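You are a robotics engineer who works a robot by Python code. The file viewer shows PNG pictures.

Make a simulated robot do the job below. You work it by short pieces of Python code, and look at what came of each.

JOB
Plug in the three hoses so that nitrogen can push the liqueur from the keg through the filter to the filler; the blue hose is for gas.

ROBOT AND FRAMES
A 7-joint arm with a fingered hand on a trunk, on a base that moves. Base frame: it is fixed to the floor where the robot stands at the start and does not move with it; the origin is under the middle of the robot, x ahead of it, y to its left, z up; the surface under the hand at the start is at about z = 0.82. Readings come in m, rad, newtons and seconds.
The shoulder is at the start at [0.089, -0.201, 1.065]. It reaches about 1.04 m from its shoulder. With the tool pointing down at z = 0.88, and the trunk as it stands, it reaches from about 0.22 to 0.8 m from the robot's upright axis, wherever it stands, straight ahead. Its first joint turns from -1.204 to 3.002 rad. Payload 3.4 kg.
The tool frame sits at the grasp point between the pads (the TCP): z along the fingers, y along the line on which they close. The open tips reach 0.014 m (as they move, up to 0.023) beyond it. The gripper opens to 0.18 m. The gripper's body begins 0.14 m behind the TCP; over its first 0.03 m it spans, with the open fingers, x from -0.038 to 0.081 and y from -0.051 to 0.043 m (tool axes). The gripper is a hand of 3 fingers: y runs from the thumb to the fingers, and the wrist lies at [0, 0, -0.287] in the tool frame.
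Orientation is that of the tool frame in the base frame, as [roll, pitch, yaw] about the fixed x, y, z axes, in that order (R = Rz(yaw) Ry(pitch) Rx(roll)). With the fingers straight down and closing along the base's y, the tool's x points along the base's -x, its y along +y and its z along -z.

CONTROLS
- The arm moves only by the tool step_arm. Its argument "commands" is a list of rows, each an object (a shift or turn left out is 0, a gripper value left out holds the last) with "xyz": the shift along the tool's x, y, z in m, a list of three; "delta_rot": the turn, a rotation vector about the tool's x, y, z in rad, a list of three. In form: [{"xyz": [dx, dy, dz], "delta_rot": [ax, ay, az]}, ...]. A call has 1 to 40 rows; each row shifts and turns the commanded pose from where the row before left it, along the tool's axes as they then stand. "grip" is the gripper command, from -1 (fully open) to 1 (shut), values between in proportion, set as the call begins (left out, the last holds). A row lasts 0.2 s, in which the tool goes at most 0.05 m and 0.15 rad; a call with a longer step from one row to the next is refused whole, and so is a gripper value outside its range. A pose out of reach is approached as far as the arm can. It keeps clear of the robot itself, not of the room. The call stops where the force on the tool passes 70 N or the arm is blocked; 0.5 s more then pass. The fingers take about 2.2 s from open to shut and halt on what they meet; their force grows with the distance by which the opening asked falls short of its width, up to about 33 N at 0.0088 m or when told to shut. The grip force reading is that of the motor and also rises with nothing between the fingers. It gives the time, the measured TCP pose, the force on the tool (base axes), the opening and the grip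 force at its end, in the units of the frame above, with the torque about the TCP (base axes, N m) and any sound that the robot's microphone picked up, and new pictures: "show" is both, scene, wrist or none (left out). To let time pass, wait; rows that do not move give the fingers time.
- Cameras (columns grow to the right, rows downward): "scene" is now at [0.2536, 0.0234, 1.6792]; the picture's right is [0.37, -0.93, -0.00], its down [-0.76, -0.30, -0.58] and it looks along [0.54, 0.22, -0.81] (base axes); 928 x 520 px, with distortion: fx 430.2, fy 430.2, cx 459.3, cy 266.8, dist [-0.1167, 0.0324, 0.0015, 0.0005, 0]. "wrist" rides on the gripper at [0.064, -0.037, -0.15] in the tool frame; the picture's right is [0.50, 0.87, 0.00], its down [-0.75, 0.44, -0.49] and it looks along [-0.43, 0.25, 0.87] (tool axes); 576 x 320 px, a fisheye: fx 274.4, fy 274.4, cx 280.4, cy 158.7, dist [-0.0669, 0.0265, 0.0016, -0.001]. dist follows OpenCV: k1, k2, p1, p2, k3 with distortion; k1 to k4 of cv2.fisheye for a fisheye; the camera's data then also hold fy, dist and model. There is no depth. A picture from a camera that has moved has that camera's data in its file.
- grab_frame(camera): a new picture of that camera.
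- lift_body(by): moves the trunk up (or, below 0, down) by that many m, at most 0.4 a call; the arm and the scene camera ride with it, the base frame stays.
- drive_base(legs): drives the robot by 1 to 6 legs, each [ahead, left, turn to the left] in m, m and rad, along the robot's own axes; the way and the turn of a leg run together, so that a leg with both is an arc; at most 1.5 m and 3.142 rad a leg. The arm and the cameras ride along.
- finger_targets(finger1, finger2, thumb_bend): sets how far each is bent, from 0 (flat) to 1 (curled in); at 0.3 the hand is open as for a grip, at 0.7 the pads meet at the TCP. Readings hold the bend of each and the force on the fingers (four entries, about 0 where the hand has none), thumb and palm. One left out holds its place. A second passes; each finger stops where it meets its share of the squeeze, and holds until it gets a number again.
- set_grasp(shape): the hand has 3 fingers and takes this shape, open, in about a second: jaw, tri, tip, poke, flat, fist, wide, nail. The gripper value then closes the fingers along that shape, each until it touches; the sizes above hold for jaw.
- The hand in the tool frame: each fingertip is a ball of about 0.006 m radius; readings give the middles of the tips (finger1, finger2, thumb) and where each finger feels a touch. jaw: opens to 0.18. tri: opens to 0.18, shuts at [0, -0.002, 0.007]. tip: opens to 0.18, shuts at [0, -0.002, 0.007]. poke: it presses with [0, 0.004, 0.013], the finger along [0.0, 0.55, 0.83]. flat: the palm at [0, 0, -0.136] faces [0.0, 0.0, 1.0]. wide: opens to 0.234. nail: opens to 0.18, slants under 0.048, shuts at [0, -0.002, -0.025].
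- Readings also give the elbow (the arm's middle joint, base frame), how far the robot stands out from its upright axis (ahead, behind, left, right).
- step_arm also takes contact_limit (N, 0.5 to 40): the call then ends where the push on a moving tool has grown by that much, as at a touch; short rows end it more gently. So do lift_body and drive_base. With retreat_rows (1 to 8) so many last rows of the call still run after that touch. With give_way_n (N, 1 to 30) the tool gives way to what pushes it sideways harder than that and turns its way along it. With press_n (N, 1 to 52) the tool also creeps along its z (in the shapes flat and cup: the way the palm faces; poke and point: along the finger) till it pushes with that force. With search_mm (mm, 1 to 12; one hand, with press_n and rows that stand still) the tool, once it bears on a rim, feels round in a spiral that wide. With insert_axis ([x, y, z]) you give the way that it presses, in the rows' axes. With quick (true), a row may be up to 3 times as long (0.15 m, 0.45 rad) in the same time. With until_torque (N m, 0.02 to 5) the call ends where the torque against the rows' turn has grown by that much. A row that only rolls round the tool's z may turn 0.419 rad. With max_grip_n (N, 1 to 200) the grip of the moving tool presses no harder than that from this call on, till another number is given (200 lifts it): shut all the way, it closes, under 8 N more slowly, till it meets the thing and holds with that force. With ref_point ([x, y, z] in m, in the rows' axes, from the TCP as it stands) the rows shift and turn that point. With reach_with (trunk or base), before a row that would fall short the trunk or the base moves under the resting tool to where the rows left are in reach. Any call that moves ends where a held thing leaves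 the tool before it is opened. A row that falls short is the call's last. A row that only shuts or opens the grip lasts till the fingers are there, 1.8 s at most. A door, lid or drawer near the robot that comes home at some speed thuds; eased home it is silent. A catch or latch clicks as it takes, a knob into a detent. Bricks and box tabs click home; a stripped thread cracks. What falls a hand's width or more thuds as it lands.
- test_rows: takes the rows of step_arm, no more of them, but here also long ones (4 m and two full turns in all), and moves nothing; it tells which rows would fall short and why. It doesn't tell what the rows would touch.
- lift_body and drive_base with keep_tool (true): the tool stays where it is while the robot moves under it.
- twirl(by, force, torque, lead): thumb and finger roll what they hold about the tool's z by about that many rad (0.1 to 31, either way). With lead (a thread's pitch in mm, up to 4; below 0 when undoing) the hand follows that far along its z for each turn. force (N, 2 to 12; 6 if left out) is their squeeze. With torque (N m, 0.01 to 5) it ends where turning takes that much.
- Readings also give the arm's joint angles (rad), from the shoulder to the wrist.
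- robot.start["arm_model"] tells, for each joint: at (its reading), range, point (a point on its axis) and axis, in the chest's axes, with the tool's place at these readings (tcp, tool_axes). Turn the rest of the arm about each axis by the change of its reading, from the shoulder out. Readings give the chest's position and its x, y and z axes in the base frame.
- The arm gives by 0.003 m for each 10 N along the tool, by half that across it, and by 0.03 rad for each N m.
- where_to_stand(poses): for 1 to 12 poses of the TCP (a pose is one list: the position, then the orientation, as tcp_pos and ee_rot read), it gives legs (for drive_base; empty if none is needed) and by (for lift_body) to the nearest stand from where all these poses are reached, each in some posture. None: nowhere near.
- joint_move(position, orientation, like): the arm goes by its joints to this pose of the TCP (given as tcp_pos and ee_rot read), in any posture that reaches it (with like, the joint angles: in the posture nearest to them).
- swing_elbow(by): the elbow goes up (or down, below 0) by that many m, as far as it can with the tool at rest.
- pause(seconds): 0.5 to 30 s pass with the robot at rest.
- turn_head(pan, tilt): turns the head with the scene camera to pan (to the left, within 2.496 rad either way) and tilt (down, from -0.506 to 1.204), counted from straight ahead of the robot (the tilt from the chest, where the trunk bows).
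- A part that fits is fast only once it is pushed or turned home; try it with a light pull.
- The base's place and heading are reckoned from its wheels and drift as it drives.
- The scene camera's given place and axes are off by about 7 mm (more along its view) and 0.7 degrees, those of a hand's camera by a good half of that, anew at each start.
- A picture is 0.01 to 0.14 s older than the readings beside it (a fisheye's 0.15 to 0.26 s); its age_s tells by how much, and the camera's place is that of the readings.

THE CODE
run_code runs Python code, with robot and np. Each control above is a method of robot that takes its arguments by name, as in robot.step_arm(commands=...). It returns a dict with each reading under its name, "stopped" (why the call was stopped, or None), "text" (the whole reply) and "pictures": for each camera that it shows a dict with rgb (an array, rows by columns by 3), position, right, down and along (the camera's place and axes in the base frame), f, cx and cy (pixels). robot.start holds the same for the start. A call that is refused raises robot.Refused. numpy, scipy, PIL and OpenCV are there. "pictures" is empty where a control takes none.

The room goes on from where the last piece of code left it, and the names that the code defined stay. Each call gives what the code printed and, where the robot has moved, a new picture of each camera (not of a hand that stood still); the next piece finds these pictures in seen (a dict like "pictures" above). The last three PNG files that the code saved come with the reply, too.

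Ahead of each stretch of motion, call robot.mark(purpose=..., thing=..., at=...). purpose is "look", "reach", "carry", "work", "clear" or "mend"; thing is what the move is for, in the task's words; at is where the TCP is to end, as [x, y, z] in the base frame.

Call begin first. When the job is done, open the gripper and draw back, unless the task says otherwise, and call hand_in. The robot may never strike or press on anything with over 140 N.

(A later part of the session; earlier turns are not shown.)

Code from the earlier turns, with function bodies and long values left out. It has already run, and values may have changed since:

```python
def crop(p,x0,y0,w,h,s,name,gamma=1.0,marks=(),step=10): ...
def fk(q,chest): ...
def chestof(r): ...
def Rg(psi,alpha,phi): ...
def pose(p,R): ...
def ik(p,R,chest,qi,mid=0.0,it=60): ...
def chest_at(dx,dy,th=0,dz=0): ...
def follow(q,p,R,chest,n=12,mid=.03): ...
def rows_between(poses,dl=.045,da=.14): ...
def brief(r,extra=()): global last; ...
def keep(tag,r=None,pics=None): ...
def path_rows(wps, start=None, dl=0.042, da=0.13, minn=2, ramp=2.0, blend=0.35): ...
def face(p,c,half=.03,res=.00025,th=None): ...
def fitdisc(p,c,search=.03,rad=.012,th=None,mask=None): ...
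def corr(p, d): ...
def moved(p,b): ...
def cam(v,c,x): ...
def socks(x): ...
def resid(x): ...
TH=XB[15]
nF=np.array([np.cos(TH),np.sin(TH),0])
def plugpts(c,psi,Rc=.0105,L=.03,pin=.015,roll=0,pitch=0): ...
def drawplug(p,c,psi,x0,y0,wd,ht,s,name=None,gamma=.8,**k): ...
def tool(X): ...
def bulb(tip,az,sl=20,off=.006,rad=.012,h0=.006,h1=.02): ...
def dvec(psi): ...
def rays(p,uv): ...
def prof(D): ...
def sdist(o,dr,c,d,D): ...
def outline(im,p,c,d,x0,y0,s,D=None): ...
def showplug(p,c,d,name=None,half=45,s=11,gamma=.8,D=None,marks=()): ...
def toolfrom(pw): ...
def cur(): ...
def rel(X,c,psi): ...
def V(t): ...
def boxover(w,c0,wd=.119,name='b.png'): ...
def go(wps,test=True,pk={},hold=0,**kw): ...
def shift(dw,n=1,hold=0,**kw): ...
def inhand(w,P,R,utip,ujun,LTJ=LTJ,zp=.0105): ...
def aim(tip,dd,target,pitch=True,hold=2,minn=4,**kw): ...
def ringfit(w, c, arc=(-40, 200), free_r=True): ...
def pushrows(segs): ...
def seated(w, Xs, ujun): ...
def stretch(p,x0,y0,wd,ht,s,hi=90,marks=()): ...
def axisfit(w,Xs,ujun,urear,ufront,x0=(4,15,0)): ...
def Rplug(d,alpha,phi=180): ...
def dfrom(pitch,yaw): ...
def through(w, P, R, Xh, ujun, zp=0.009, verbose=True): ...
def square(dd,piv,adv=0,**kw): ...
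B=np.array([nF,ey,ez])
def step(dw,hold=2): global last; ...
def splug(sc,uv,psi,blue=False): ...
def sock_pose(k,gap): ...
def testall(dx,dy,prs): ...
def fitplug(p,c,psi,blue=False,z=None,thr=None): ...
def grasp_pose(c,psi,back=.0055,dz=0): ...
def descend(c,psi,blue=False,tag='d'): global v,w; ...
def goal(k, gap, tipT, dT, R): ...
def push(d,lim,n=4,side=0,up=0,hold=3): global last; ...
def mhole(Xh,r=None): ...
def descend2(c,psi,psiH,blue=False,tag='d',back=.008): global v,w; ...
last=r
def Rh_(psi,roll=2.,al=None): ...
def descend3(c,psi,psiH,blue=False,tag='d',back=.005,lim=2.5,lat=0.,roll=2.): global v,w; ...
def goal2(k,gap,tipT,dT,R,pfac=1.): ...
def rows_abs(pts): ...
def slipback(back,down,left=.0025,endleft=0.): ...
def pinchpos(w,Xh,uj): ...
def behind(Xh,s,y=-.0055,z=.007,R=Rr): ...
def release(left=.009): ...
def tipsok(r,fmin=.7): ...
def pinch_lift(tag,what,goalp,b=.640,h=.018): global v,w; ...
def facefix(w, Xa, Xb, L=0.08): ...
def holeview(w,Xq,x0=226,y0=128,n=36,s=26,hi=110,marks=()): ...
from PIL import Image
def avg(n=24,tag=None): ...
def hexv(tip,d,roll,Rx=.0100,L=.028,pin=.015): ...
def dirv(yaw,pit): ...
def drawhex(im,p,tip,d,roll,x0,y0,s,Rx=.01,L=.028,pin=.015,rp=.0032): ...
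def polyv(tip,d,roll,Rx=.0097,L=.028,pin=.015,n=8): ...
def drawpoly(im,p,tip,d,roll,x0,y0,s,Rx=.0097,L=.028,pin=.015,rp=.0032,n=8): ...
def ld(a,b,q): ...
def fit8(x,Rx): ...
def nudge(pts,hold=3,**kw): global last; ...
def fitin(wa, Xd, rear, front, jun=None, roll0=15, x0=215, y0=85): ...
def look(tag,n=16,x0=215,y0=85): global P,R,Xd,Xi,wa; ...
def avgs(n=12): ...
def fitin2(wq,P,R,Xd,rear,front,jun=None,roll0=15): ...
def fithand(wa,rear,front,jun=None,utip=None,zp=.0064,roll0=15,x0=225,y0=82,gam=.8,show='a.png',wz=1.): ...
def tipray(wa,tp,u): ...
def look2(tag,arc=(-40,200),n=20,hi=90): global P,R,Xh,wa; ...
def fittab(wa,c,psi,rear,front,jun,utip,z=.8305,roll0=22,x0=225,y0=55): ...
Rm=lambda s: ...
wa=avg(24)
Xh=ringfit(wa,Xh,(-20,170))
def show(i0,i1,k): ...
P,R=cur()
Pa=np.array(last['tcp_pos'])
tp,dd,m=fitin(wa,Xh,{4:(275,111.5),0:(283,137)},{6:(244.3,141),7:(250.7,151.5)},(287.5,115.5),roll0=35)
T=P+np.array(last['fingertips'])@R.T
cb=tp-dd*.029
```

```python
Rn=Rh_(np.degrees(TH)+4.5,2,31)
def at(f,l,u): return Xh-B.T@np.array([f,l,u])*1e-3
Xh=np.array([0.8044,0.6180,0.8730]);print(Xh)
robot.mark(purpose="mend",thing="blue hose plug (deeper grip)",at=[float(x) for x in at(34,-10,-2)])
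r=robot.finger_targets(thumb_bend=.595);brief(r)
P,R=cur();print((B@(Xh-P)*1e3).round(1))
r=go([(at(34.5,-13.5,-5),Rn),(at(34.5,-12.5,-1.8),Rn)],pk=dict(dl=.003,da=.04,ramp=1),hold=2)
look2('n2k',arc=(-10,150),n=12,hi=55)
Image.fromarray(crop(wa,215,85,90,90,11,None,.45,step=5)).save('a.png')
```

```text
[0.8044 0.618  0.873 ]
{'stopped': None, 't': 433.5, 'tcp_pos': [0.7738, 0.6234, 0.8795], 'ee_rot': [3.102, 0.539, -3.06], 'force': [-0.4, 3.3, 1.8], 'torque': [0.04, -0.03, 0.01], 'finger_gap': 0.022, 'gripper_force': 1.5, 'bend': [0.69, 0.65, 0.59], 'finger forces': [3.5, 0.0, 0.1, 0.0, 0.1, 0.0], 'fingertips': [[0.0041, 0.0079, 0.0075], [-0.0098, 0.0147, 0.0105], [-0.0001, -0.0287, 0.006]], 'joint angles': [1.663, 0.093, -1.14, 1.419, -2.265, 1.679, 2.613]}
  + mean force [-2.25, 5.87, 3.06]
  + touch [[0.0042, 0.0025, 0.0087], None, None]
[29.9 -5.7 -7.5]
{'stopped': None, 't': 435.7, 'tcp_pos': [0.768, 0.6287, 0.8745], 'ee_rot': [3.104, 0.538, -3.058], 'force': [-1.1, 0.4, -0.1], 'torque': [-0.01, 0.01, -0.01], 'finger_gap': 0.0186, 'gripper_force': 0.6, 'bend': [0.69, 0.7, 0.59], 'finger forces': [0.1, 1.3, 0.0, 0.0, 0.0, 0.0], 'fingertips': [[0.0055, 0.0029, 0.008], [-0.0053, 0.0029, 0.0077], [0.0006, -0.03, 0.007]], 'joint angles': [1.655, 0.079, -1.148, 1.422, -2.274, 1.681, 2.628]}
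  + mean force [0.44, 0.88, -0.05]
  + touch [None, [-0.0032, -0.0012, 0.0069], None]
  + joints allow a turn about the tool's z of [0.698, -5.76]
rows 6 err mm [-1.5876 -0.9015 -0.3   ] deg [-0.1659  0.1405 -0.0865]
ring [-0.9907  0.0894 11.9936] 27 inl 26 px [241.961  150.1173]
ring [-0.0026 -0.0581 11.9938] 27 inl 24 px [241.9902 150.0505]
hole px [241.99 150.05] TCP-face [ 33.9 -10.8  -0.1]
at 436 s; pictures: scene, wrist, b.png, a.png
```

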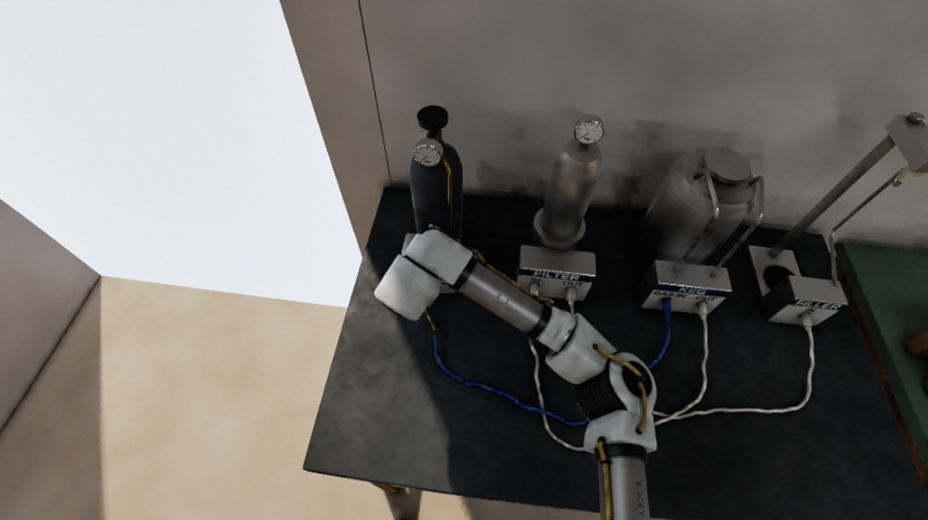

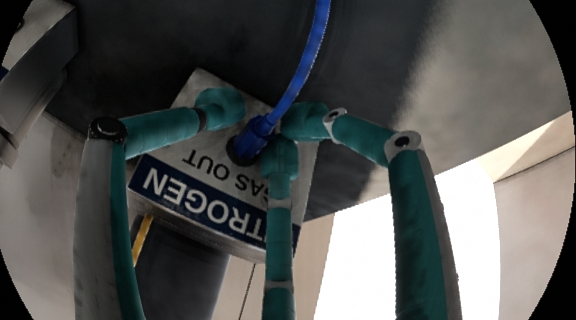

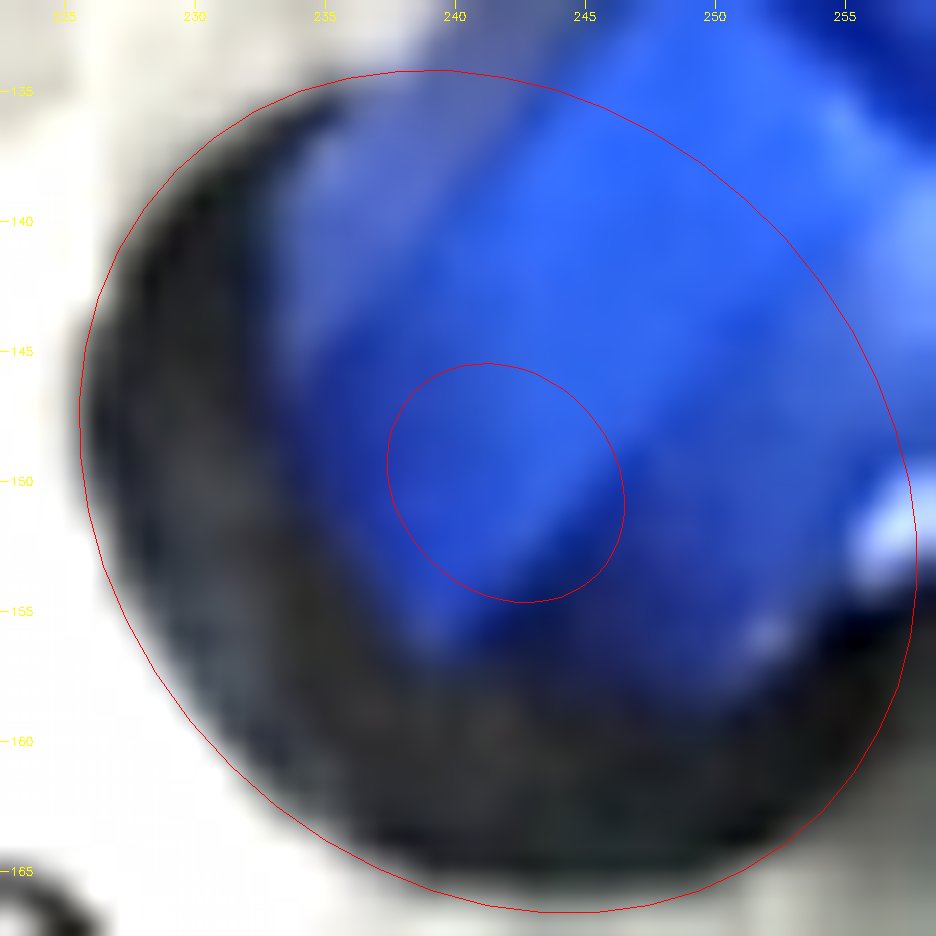

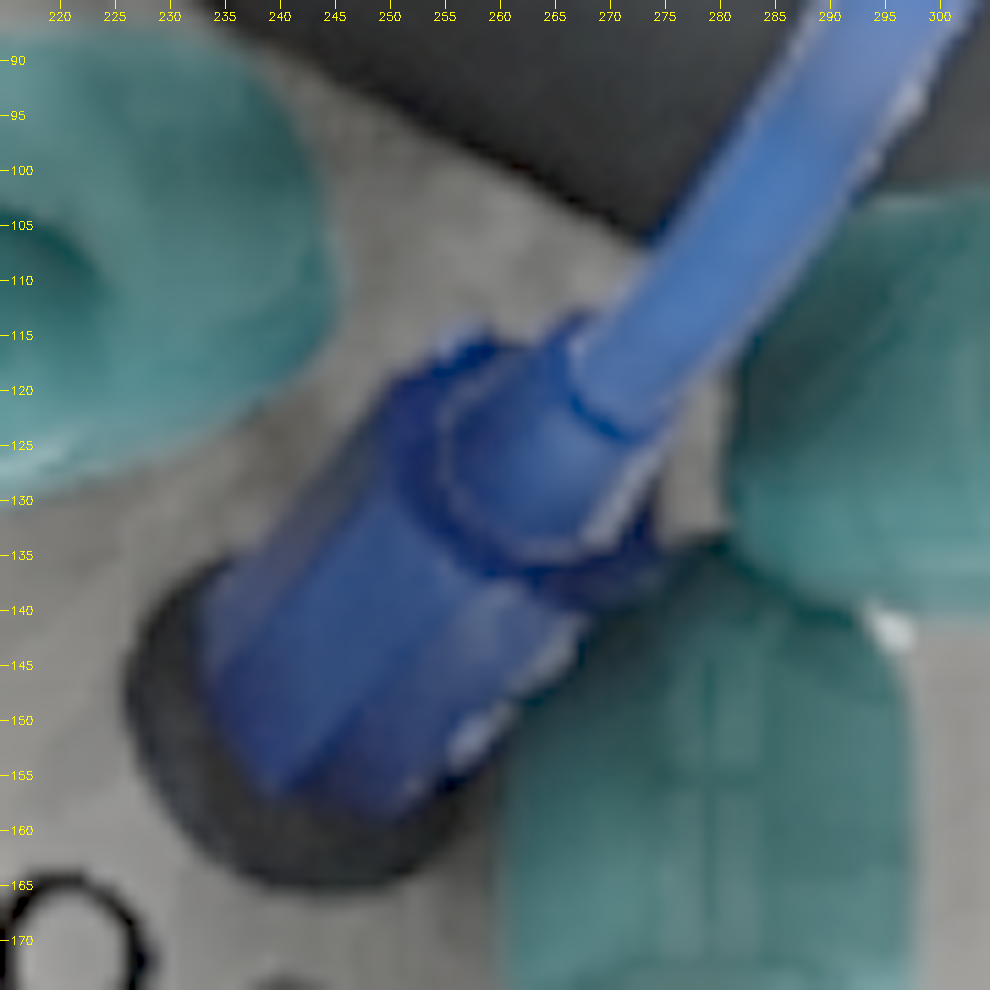

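```python
tp,dd,m=fitin(wa,Xh,{5:(249.7,119.7),6:(249.7,129.5),7:(257.3,138.5),0:(268,141),1:(274.5,135.5),4:(257.5,114.5)},{6:(233,147.5),7:(239.3,157),0:(249.5,159)},(272,117.7),roll0=38)
T=P+np.array(last['fingertips'])@R.T
cb=tp-dd*.029
print(rel(T,cb,np.degrees(np.arctan2(dd[1],dd[0]))))
```

```text
depth,yaw,pitch,roll,dy,dz [10.4  0.9  0.  39.4 -0.1 -0.7] cost 5.81 axis at x=0 [  0.  -11.5   0.5] behind centre 14.2
[[-15.9885  14.6486  -8.7758]
 [ -6.8756  15.0022  -2.9826]
 [-10.3543 -18.0667  -6.4553]]
at 436 s; pictures: a.png
```

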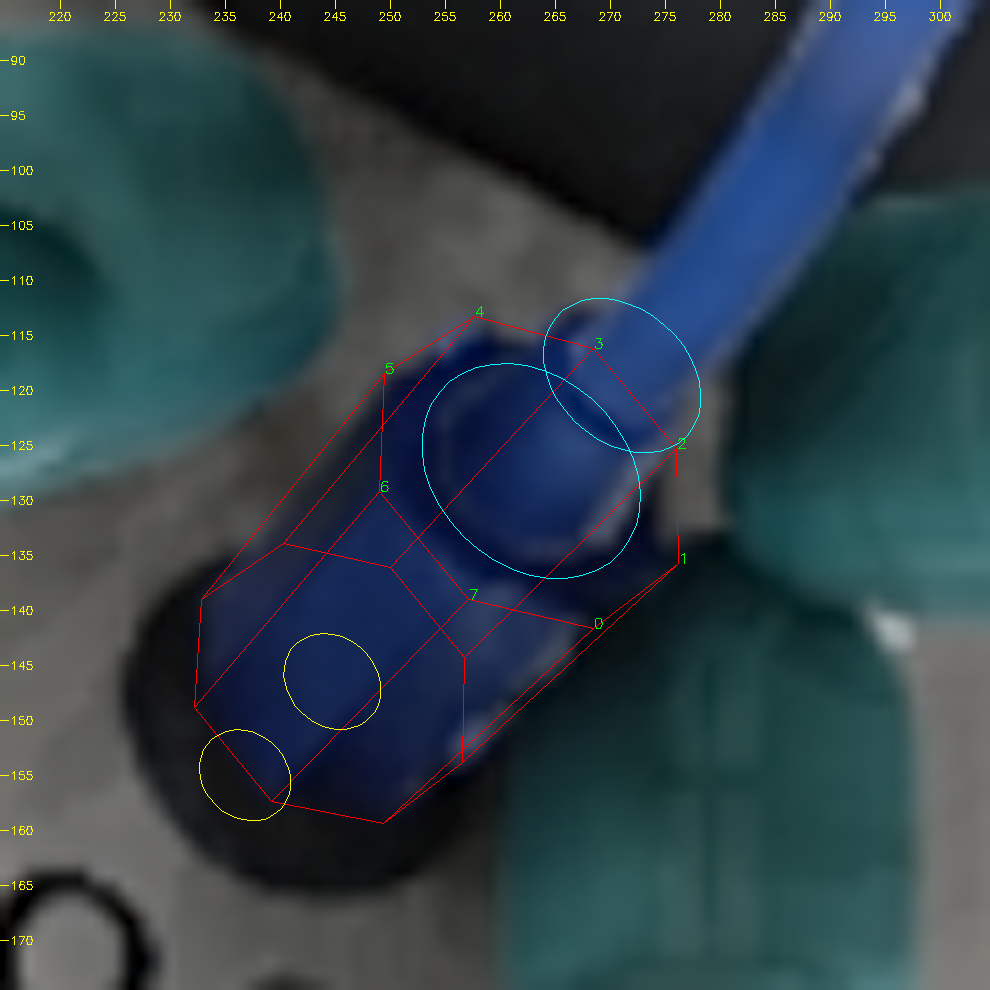

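```python
Pa=np.array(last['tcp_pos'])
r=nudge([[.001,.0004,.0008],[.002,0,.0015]],hold=1)
r=robot.finger_targets(thumb_bend=.68);brief(r);mhole(Xh)
look2('n2l',arc=(-10,120),n=12,hi=55)
Image.fromarray(crop(wa,215,85,90,90,11,None,.45,step=5)).save('a.png')
```

```text
pos [2.  0.7 0.6] F [-0.5 -0.2  0.6] T [0.04, 0.02, -0.01] ff [0.0, 0.3, 0.0, 0.0, 0.0, 0.0] tips [[5.5, 2.9, 8.0], [-6.0, 3.2, 6.8], [0.6, -30.0, 7.0]] None None
{'stopped': None, 't': 437.9, 'tcp_pos': [0.7718, 0.6249, 0.8729], 'ee_rot': [3.109, 0.537, -3.062], 'force': [-1.2, -6.1, -0.5], 'torque': [-0.02, 0.02, 0.02], 'finger_gap': 0.0053, 'gripper_force': 14.7, 'bend': [0.7, 0.68, 0.67], 'finger forces': [1.9, 9.6, 0.1, 0.0, 18.0, 0.0], 'fingertips': [[0.006, 0.0039, 0.0054], [-0.007, 0.0076, 0.0075], [0.0003, -0.0151, 0.0087]], 'joint angles': [1.658, 0.079, -1.148, 1.414, -2.274, 1.682, 2.625]}
  + mean force [-0.77, -2.87, -0.23]
  + touch [[0.0015, 0.0029, 0.0086], [-0.0063, 0.0036, 0.0074], [-0.0016, -0.012, 0.0072]]
M about hole [-0.021  0.013  0.118]
ring [ 1.1539 -1.4485 12.421 ] 22 inl 20 px [248.0342 150.3207]
ring [ 0.0021 -0.0061 12.4516] 22 inl 20 px [248.0342 150.3122]
hole px [248.03 150.31] TCP-face [33.  -7.1 -1.6]
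at 438 s; pictures: scene, wrist, b.png, a.png
```

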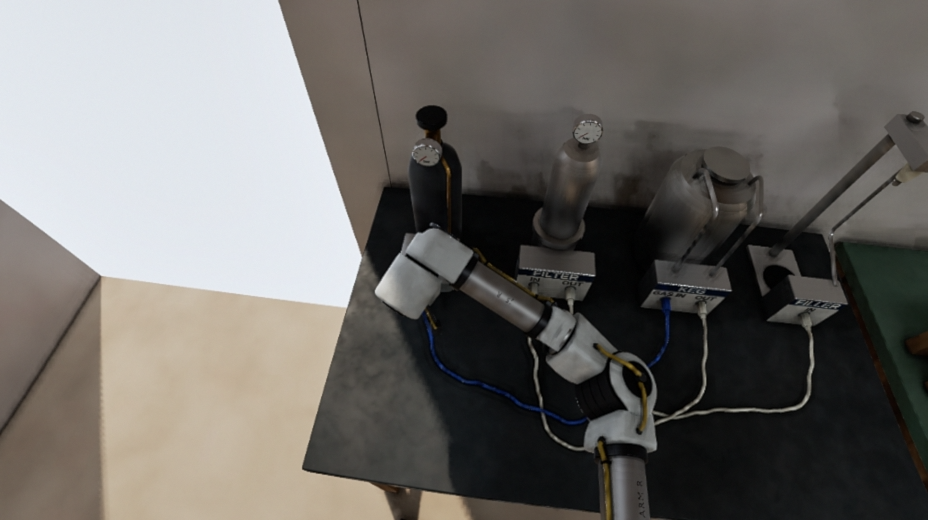

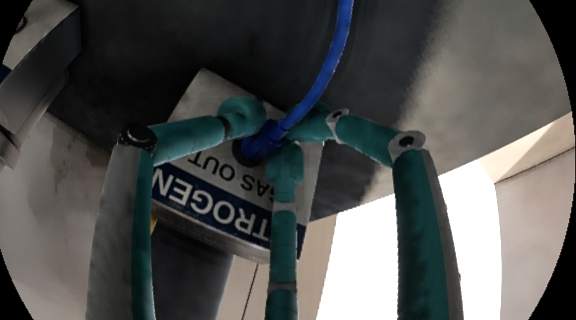

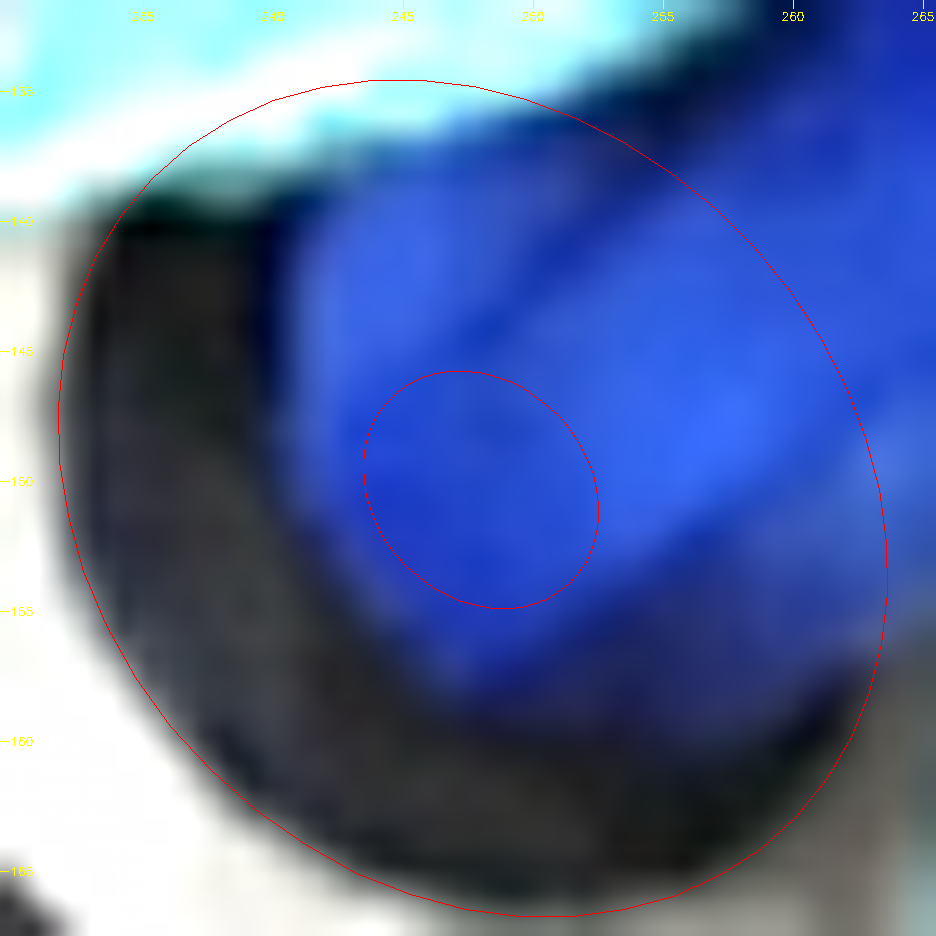

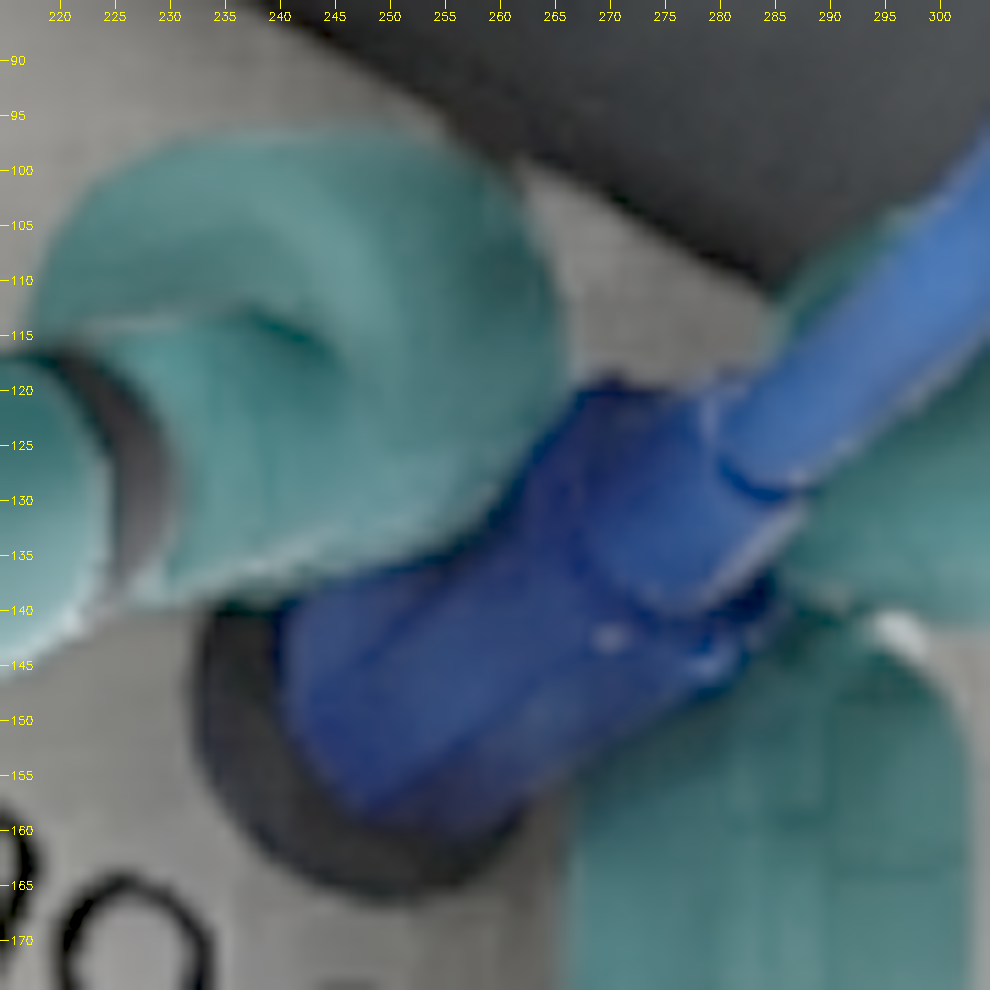

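```python
robot.mark(purpose="work",thing="press blue hose plug home in NITROGEN GAS OUT",at=[float(x) for x in at(27,-4,-3)])
Pa=np.array(last['tcp_pos'])
r=nudge([[.0003,-.002,0],[.0008,-.004,0],[.0018,-.0055,0],[.003,-.0065,0]],contact_limit=12);mhole(Xh)
print(last['touch'])
look2('n2m',arc=(-10,120),n=12,hi=55)
Image.fromarray(crop(wa,215,85,90,90,11,None,.45,step=5)).save('a.png')
```

```text
pos [ 0.6 -1.2  2.1] F [-4.4  0.2 -0.1] T [0.03, 0.06, 0.05] ff [1.2, 9.9, 0.0, 0.1, 10.3, 0.0] tips [[9.3, 2.1, 5.4], [-6.3, 6.7, 9.9], [-0.5, -15.3, 10.4]] None None
M about hole [0.03  0.041 0.073]
[[0.0046, 0.0018, 0.0077], [-0.0082, 0.004, 0.0081], [-0.0012, -0.0125, 0.0076]]
ring [-1.7995  1.501  12.2594] 22 inl 17 px [252.0176 151.3273]
ring [-0.2969 -0.119  12.5127] 22 inl 19 px [252.4417 151.3839]
hole px [252.44 151.38] TCP-face [31.2 -4.2 -1.4]
at 440 s; pictures: scene, wrist, b.png, a.png
```

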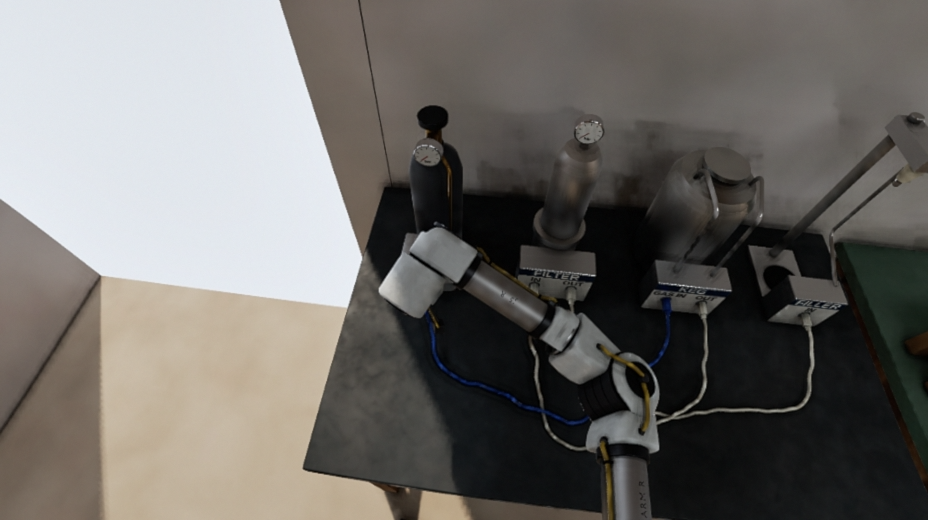

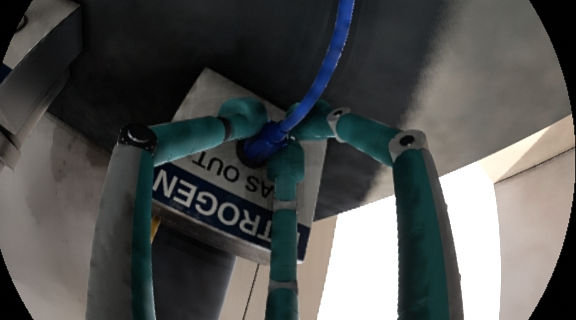

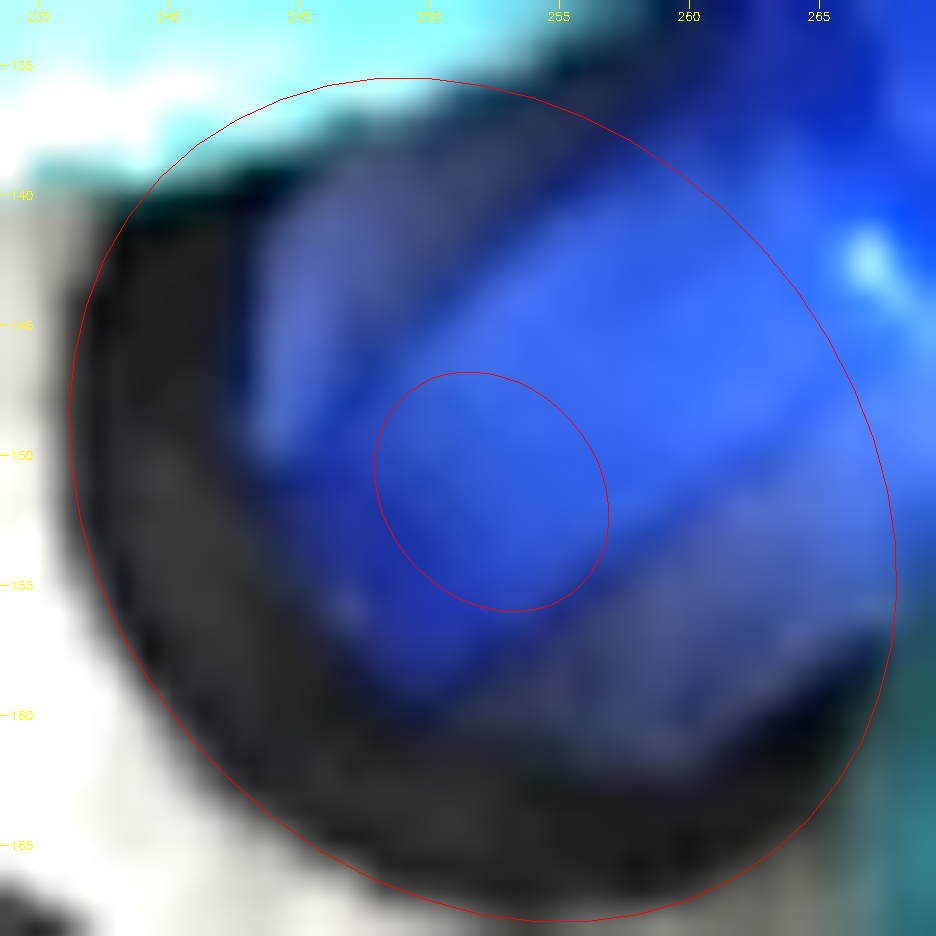

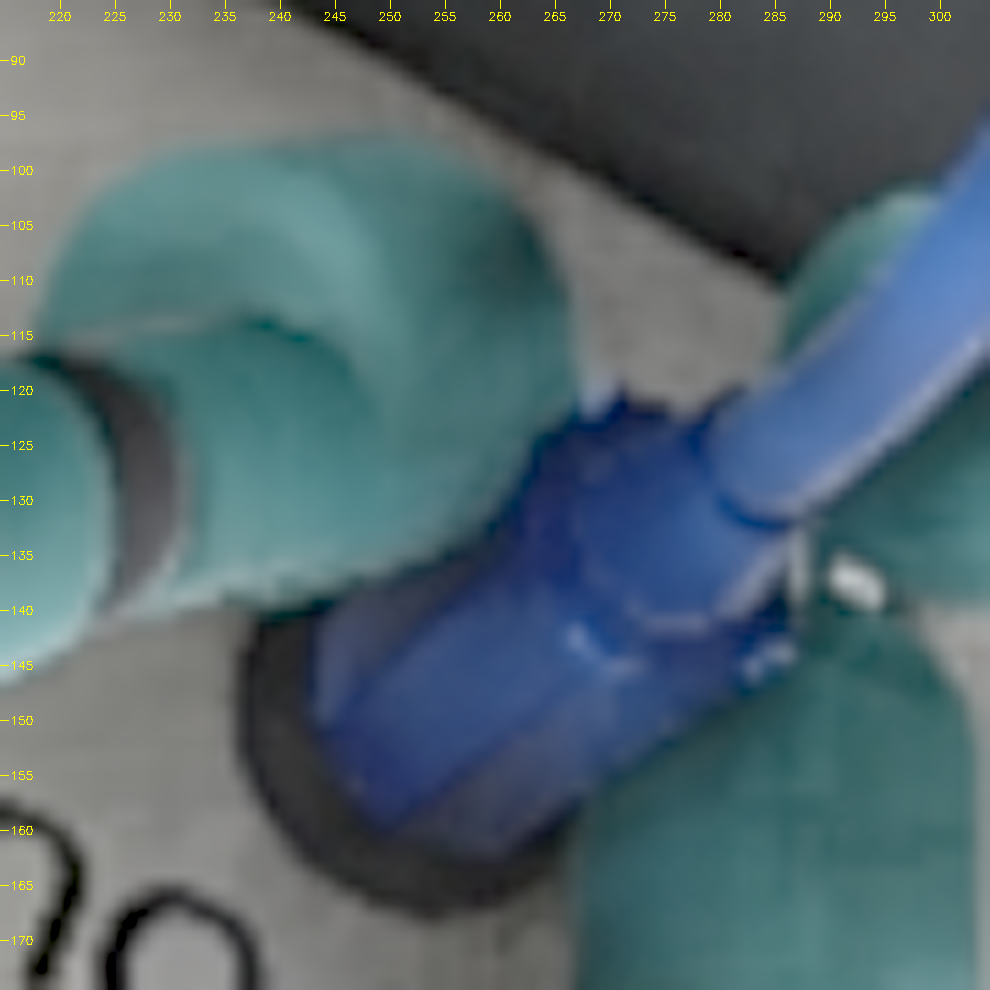

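```python
r=robot.finger_targets(thumb_bend=.695);brief(r);mhole(Xh)
r=nudge([[.0015,-.0005,.0002],[.003,-.001,.0004],[.0045,-.0013,.0005],[.006,-.0015,.0005]],contact_limit=12);mhole(Xh)
print(last['touch'])
look2('n2n',arc=(-10,120),n=12,hi=55)
Image.fromarray(crop(wa,215,85,90,90,11,None,.45,step=5)).save('a.png')
```

```text
{'stopped': None, 't': 441.3, 'tcp_pos': [0.7727, 0.6238, 0.8745], 'ee_rot': [3.104, 0.535, -3.058], 'force': [-3.8, 1.6, 0.7], 'torque': [0.02, 0.04, -0.02], 'finger_gap': 0.002, 'gripper_force': 11.1, 'bend': [0.7, 0.69, 0.68], 'finger forces': [2.5, 9.0, 0.0, 0.0, 11.7, 0.0], 'fingertips': [[0.0085, -0.0009, 0.0059], [-0.0063, 0.0067, 0.0099], [-0.0001, -0.0147, 0.0092]], 'joint angles': [1.655, 0.091, -1.145, 1.419, -2.269, 1.677, 2.616]}
  + mean force [-4.81, -0.23, -0.03]
  + touch [[0.0051, -0.0013, 0.0082], [-0.0064, 0.0035, 0.008], [-0.0012, -0.012, 0.0089]]
M about hole [0.021 0.031 0.006]
pos [ 5.2 -3.  -0.8] F [-8.7  1.5 -0.7] T [-0.01, 0.01, 0.0] ff [6.3, 12.7, 0.1, 0.1, 16.7, 0.0] tips [[8.6, 2.5, 6.6], [-3.7, 6.8, 7.3], [0.4, -13.3, 9.0]] None None
M about hole [-0.01  -0.001 -0.016]
[[0.0072, 0.0015, 0.0028], [-0.0052, 0.0042, 0.0058], [-0.0006, -0.0096, 0.0069]]
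ring [ 2.4542 -1.3617 11.7027] 21 inl 20 px [253.3149 151.0178]
ring [-0.0821 -0.0111 11.7585] 22 inl 20 px [253.4261 151.0607]
hole px [253.43 151.06] TCP-face [26.2 -5.   1.1]
at 443 s; pictures: scene, wrist, b.png, a.png
```

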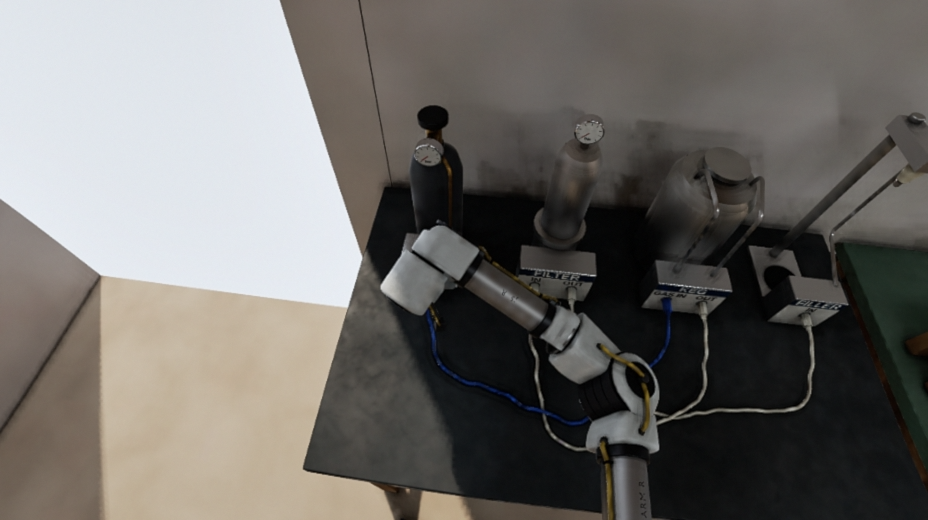

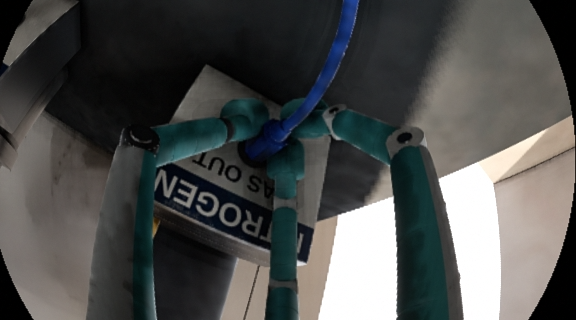

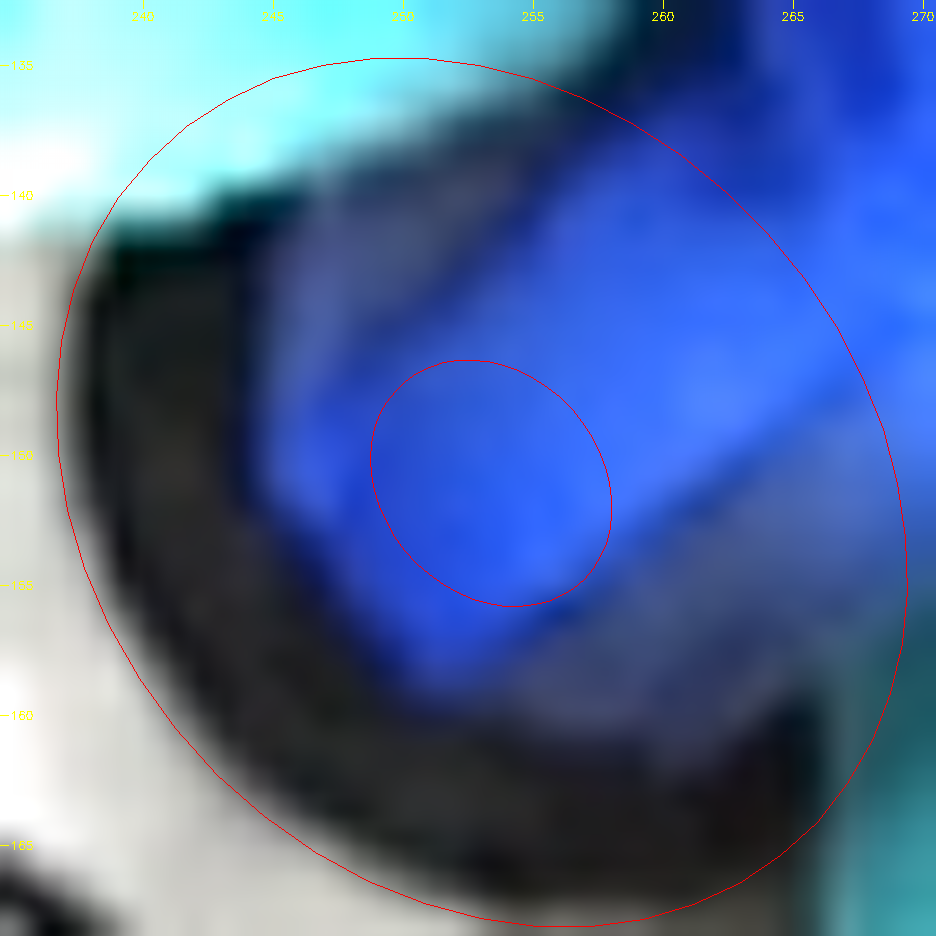

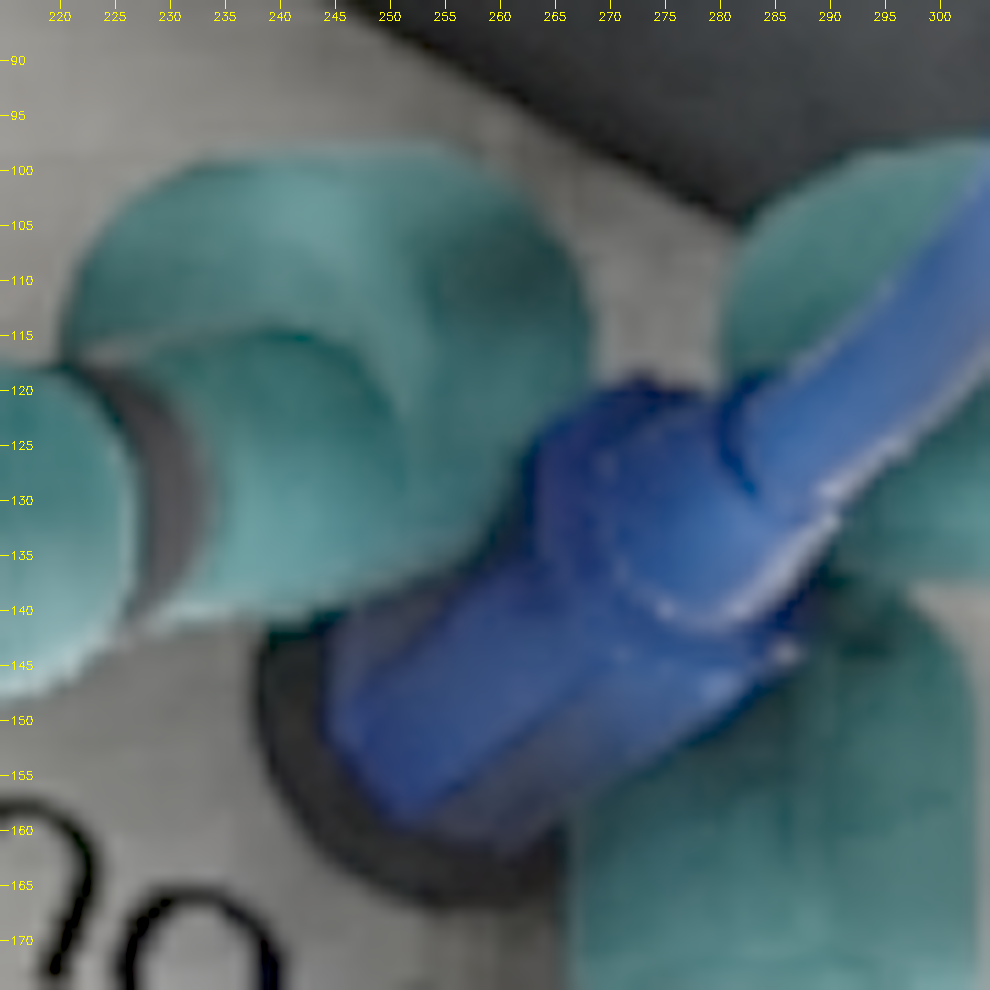

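```python
r=nudge([[.0012,0,.0002],[.0024,0,.0004],[.0036,0,.0006],[.0048,0,.0008]],contact_limit=10);mhole(Xh)
print(last['touch'])
look2('n2o',arc=(-10,120),n=12,hi=55)
Image.fromarray(crop(wa,215,85,90,90,11,None,.45,step=5)).save('a.png')
```

```text
pos [ 7.6 -2.2 -0.5] F [-8.8  1.5 -2.3] T [0.03, 0.05, -0.01] ff [5.4, 12.0, 0.1, 0.0, 16.0, 0.0] tips [[7.6, 3.1, 6.9], [-3.4, 6.8, 7.9], [0.4, -13.3, 9.0]] None None
M about hole [ 0.016 -0.015  0.005]
[[0.0077, 0.0036, 0.0014], [-0.0039, 0.004, 0.0064], [-0.0009, -0.0096, 0.007]]
ring [-0.42    1.7498 11.7272] 22 inl 18 px [255.568  149.2783]
ring [-0.0779  0.0497 11.7819] 22 inl 18 px [255.6497 149.3943]
hole px [255.65 149.39] TCP-face [22.  -5.2  1.8]
at 445 s; pictures: scene, wrist, b.png, a.png
```

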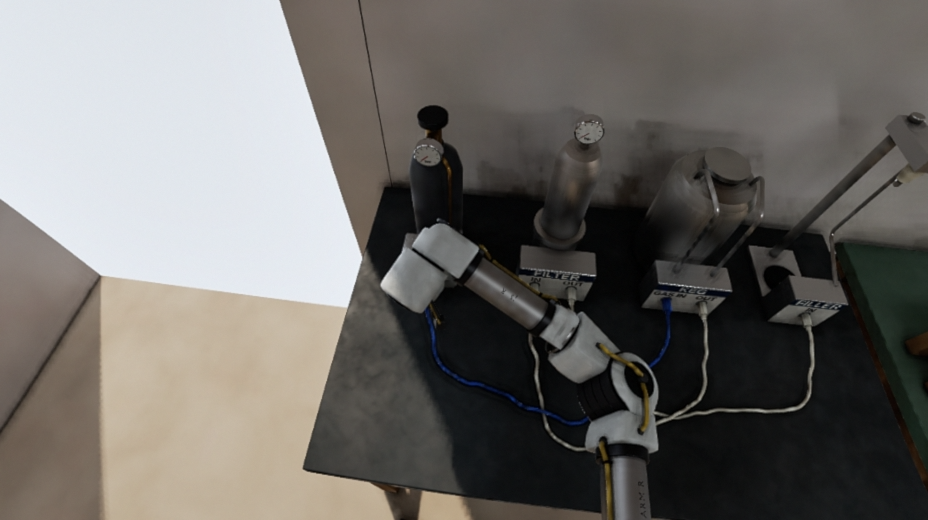

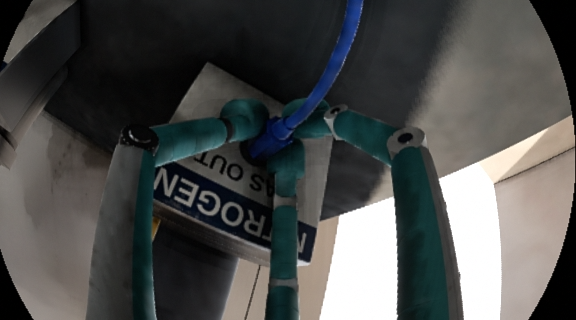

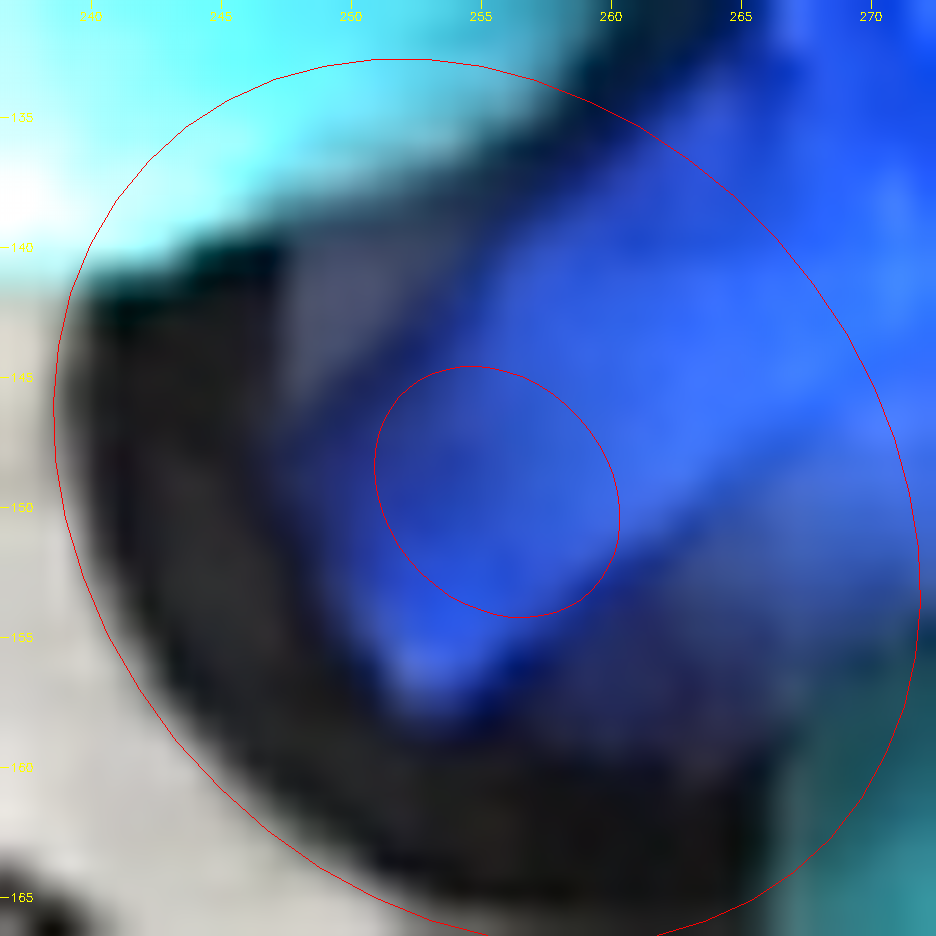

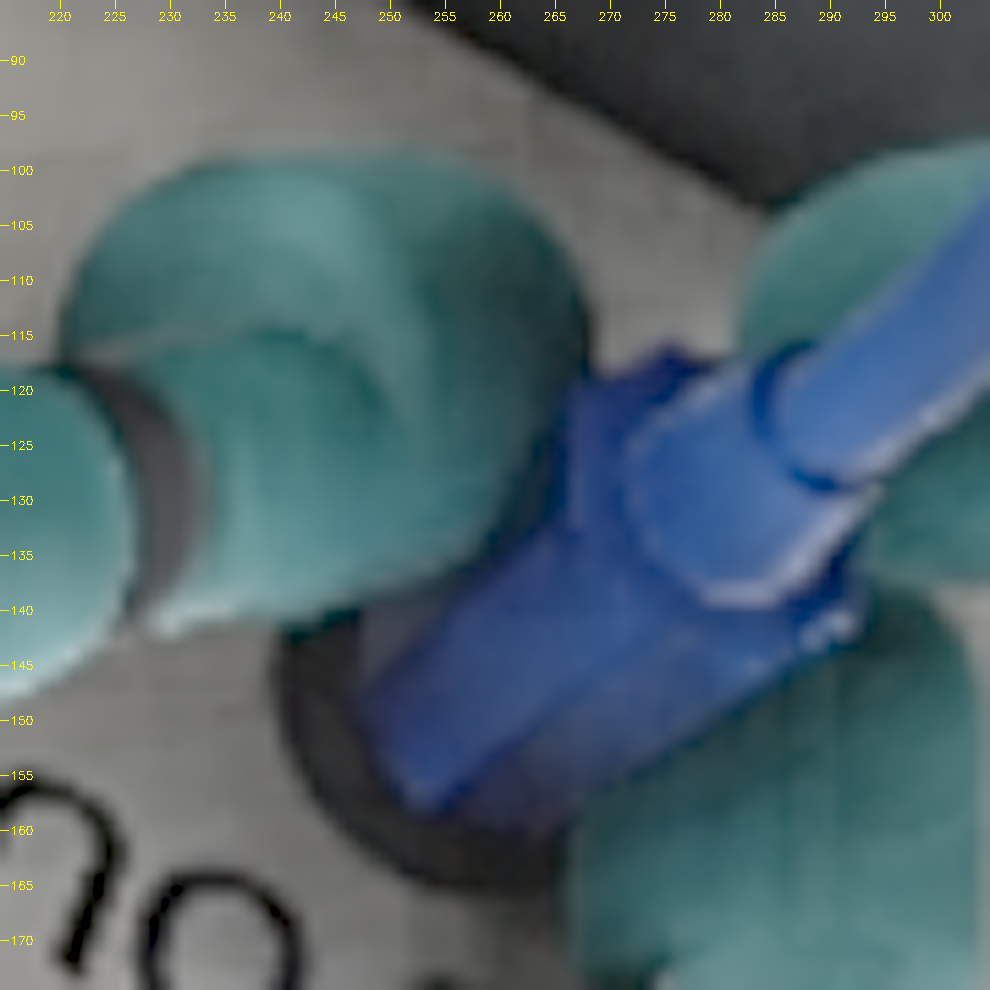

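```python
tp,dd,m=fitin(wa,Xh,{5:(267,120.5),6:(266.5,132),4:(275.5,116),1:(292.5,141)},{6:(246.7,148),7:(253,158.5),0:(263,160)},(289.5,122.5),roll0=38)
T=P+np.array(last['fingertips'])@R.T
cb=tp-dd*.029
print(rel(T,cb,np.degrees(np.arctan2(dd[1],dd[0]))))
print(last['text'])
```

```text
depth,yaw,pitch,roll,dy,dz [10.2 -0.2 -6.2 36.5  0.2 -0.5] cost 3.77 axis at x=0 [ 0.  -4.6 -4.7] behind centre 5.3
[[ -6.6244   8.0058 -13.0283]
 [  3.0478  12.3643  -8.2177]
 [  1.9752  -7.7912 -11.72  ]]
t: 444.9
tcp_pos: [0.7795, 0.6229, 0.8724]
ee_rot: [3.106, 0.53, -3.056]
force: [-9.2, -0.2, -4.3]
mean force: [-8.84, 1.31, -2.32]
torque: [0.03, 0.05, -0.01]
finger_gap: 0.0029
gripper_force: 16.8
shape: fingers
bend: [0.69, 0.7, 0.68]
finger forces: [5.4, 12.0, 0.1, 0.0, 16.0, 0.0]
fingertips: [[0.0076, 0.0031, 0.0069], [-0.0034, 0.0068, 0.0079], [0.0004, -0.0133, 0.009]]
touch: [[0.0077, 0.0036, 0.0014], [-0.0039, 0.004, 0.0064], [-0.0009, -0.0096, 0.007]]
joint angles: [1.656, 0.087, -1.143, 1.389, -2.267, 1.663, 2.594]
elbow: [0.5447, 0.2673, 1.0278]
joints allow a turn about the tool's z of: [0.698, -5.76]
trunk travel left (down, up): [-0.178, 0.364]
robot x, y, heading: [0.0729, 0.4701, 0.003]
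stands out: [0.733, 0.276, 0.241, 0.284]
chest position: [0.1443, 0.4706, 1.072]
chest axes: [[0.9732, 0.0025, -0.2298], [-0.0023, 1.0, 0.0011], [0.2298, -0.0005, 0.9732]]
head pan, tilt: [0.152, 1.002]
at 445 s; pictures: a.png
```

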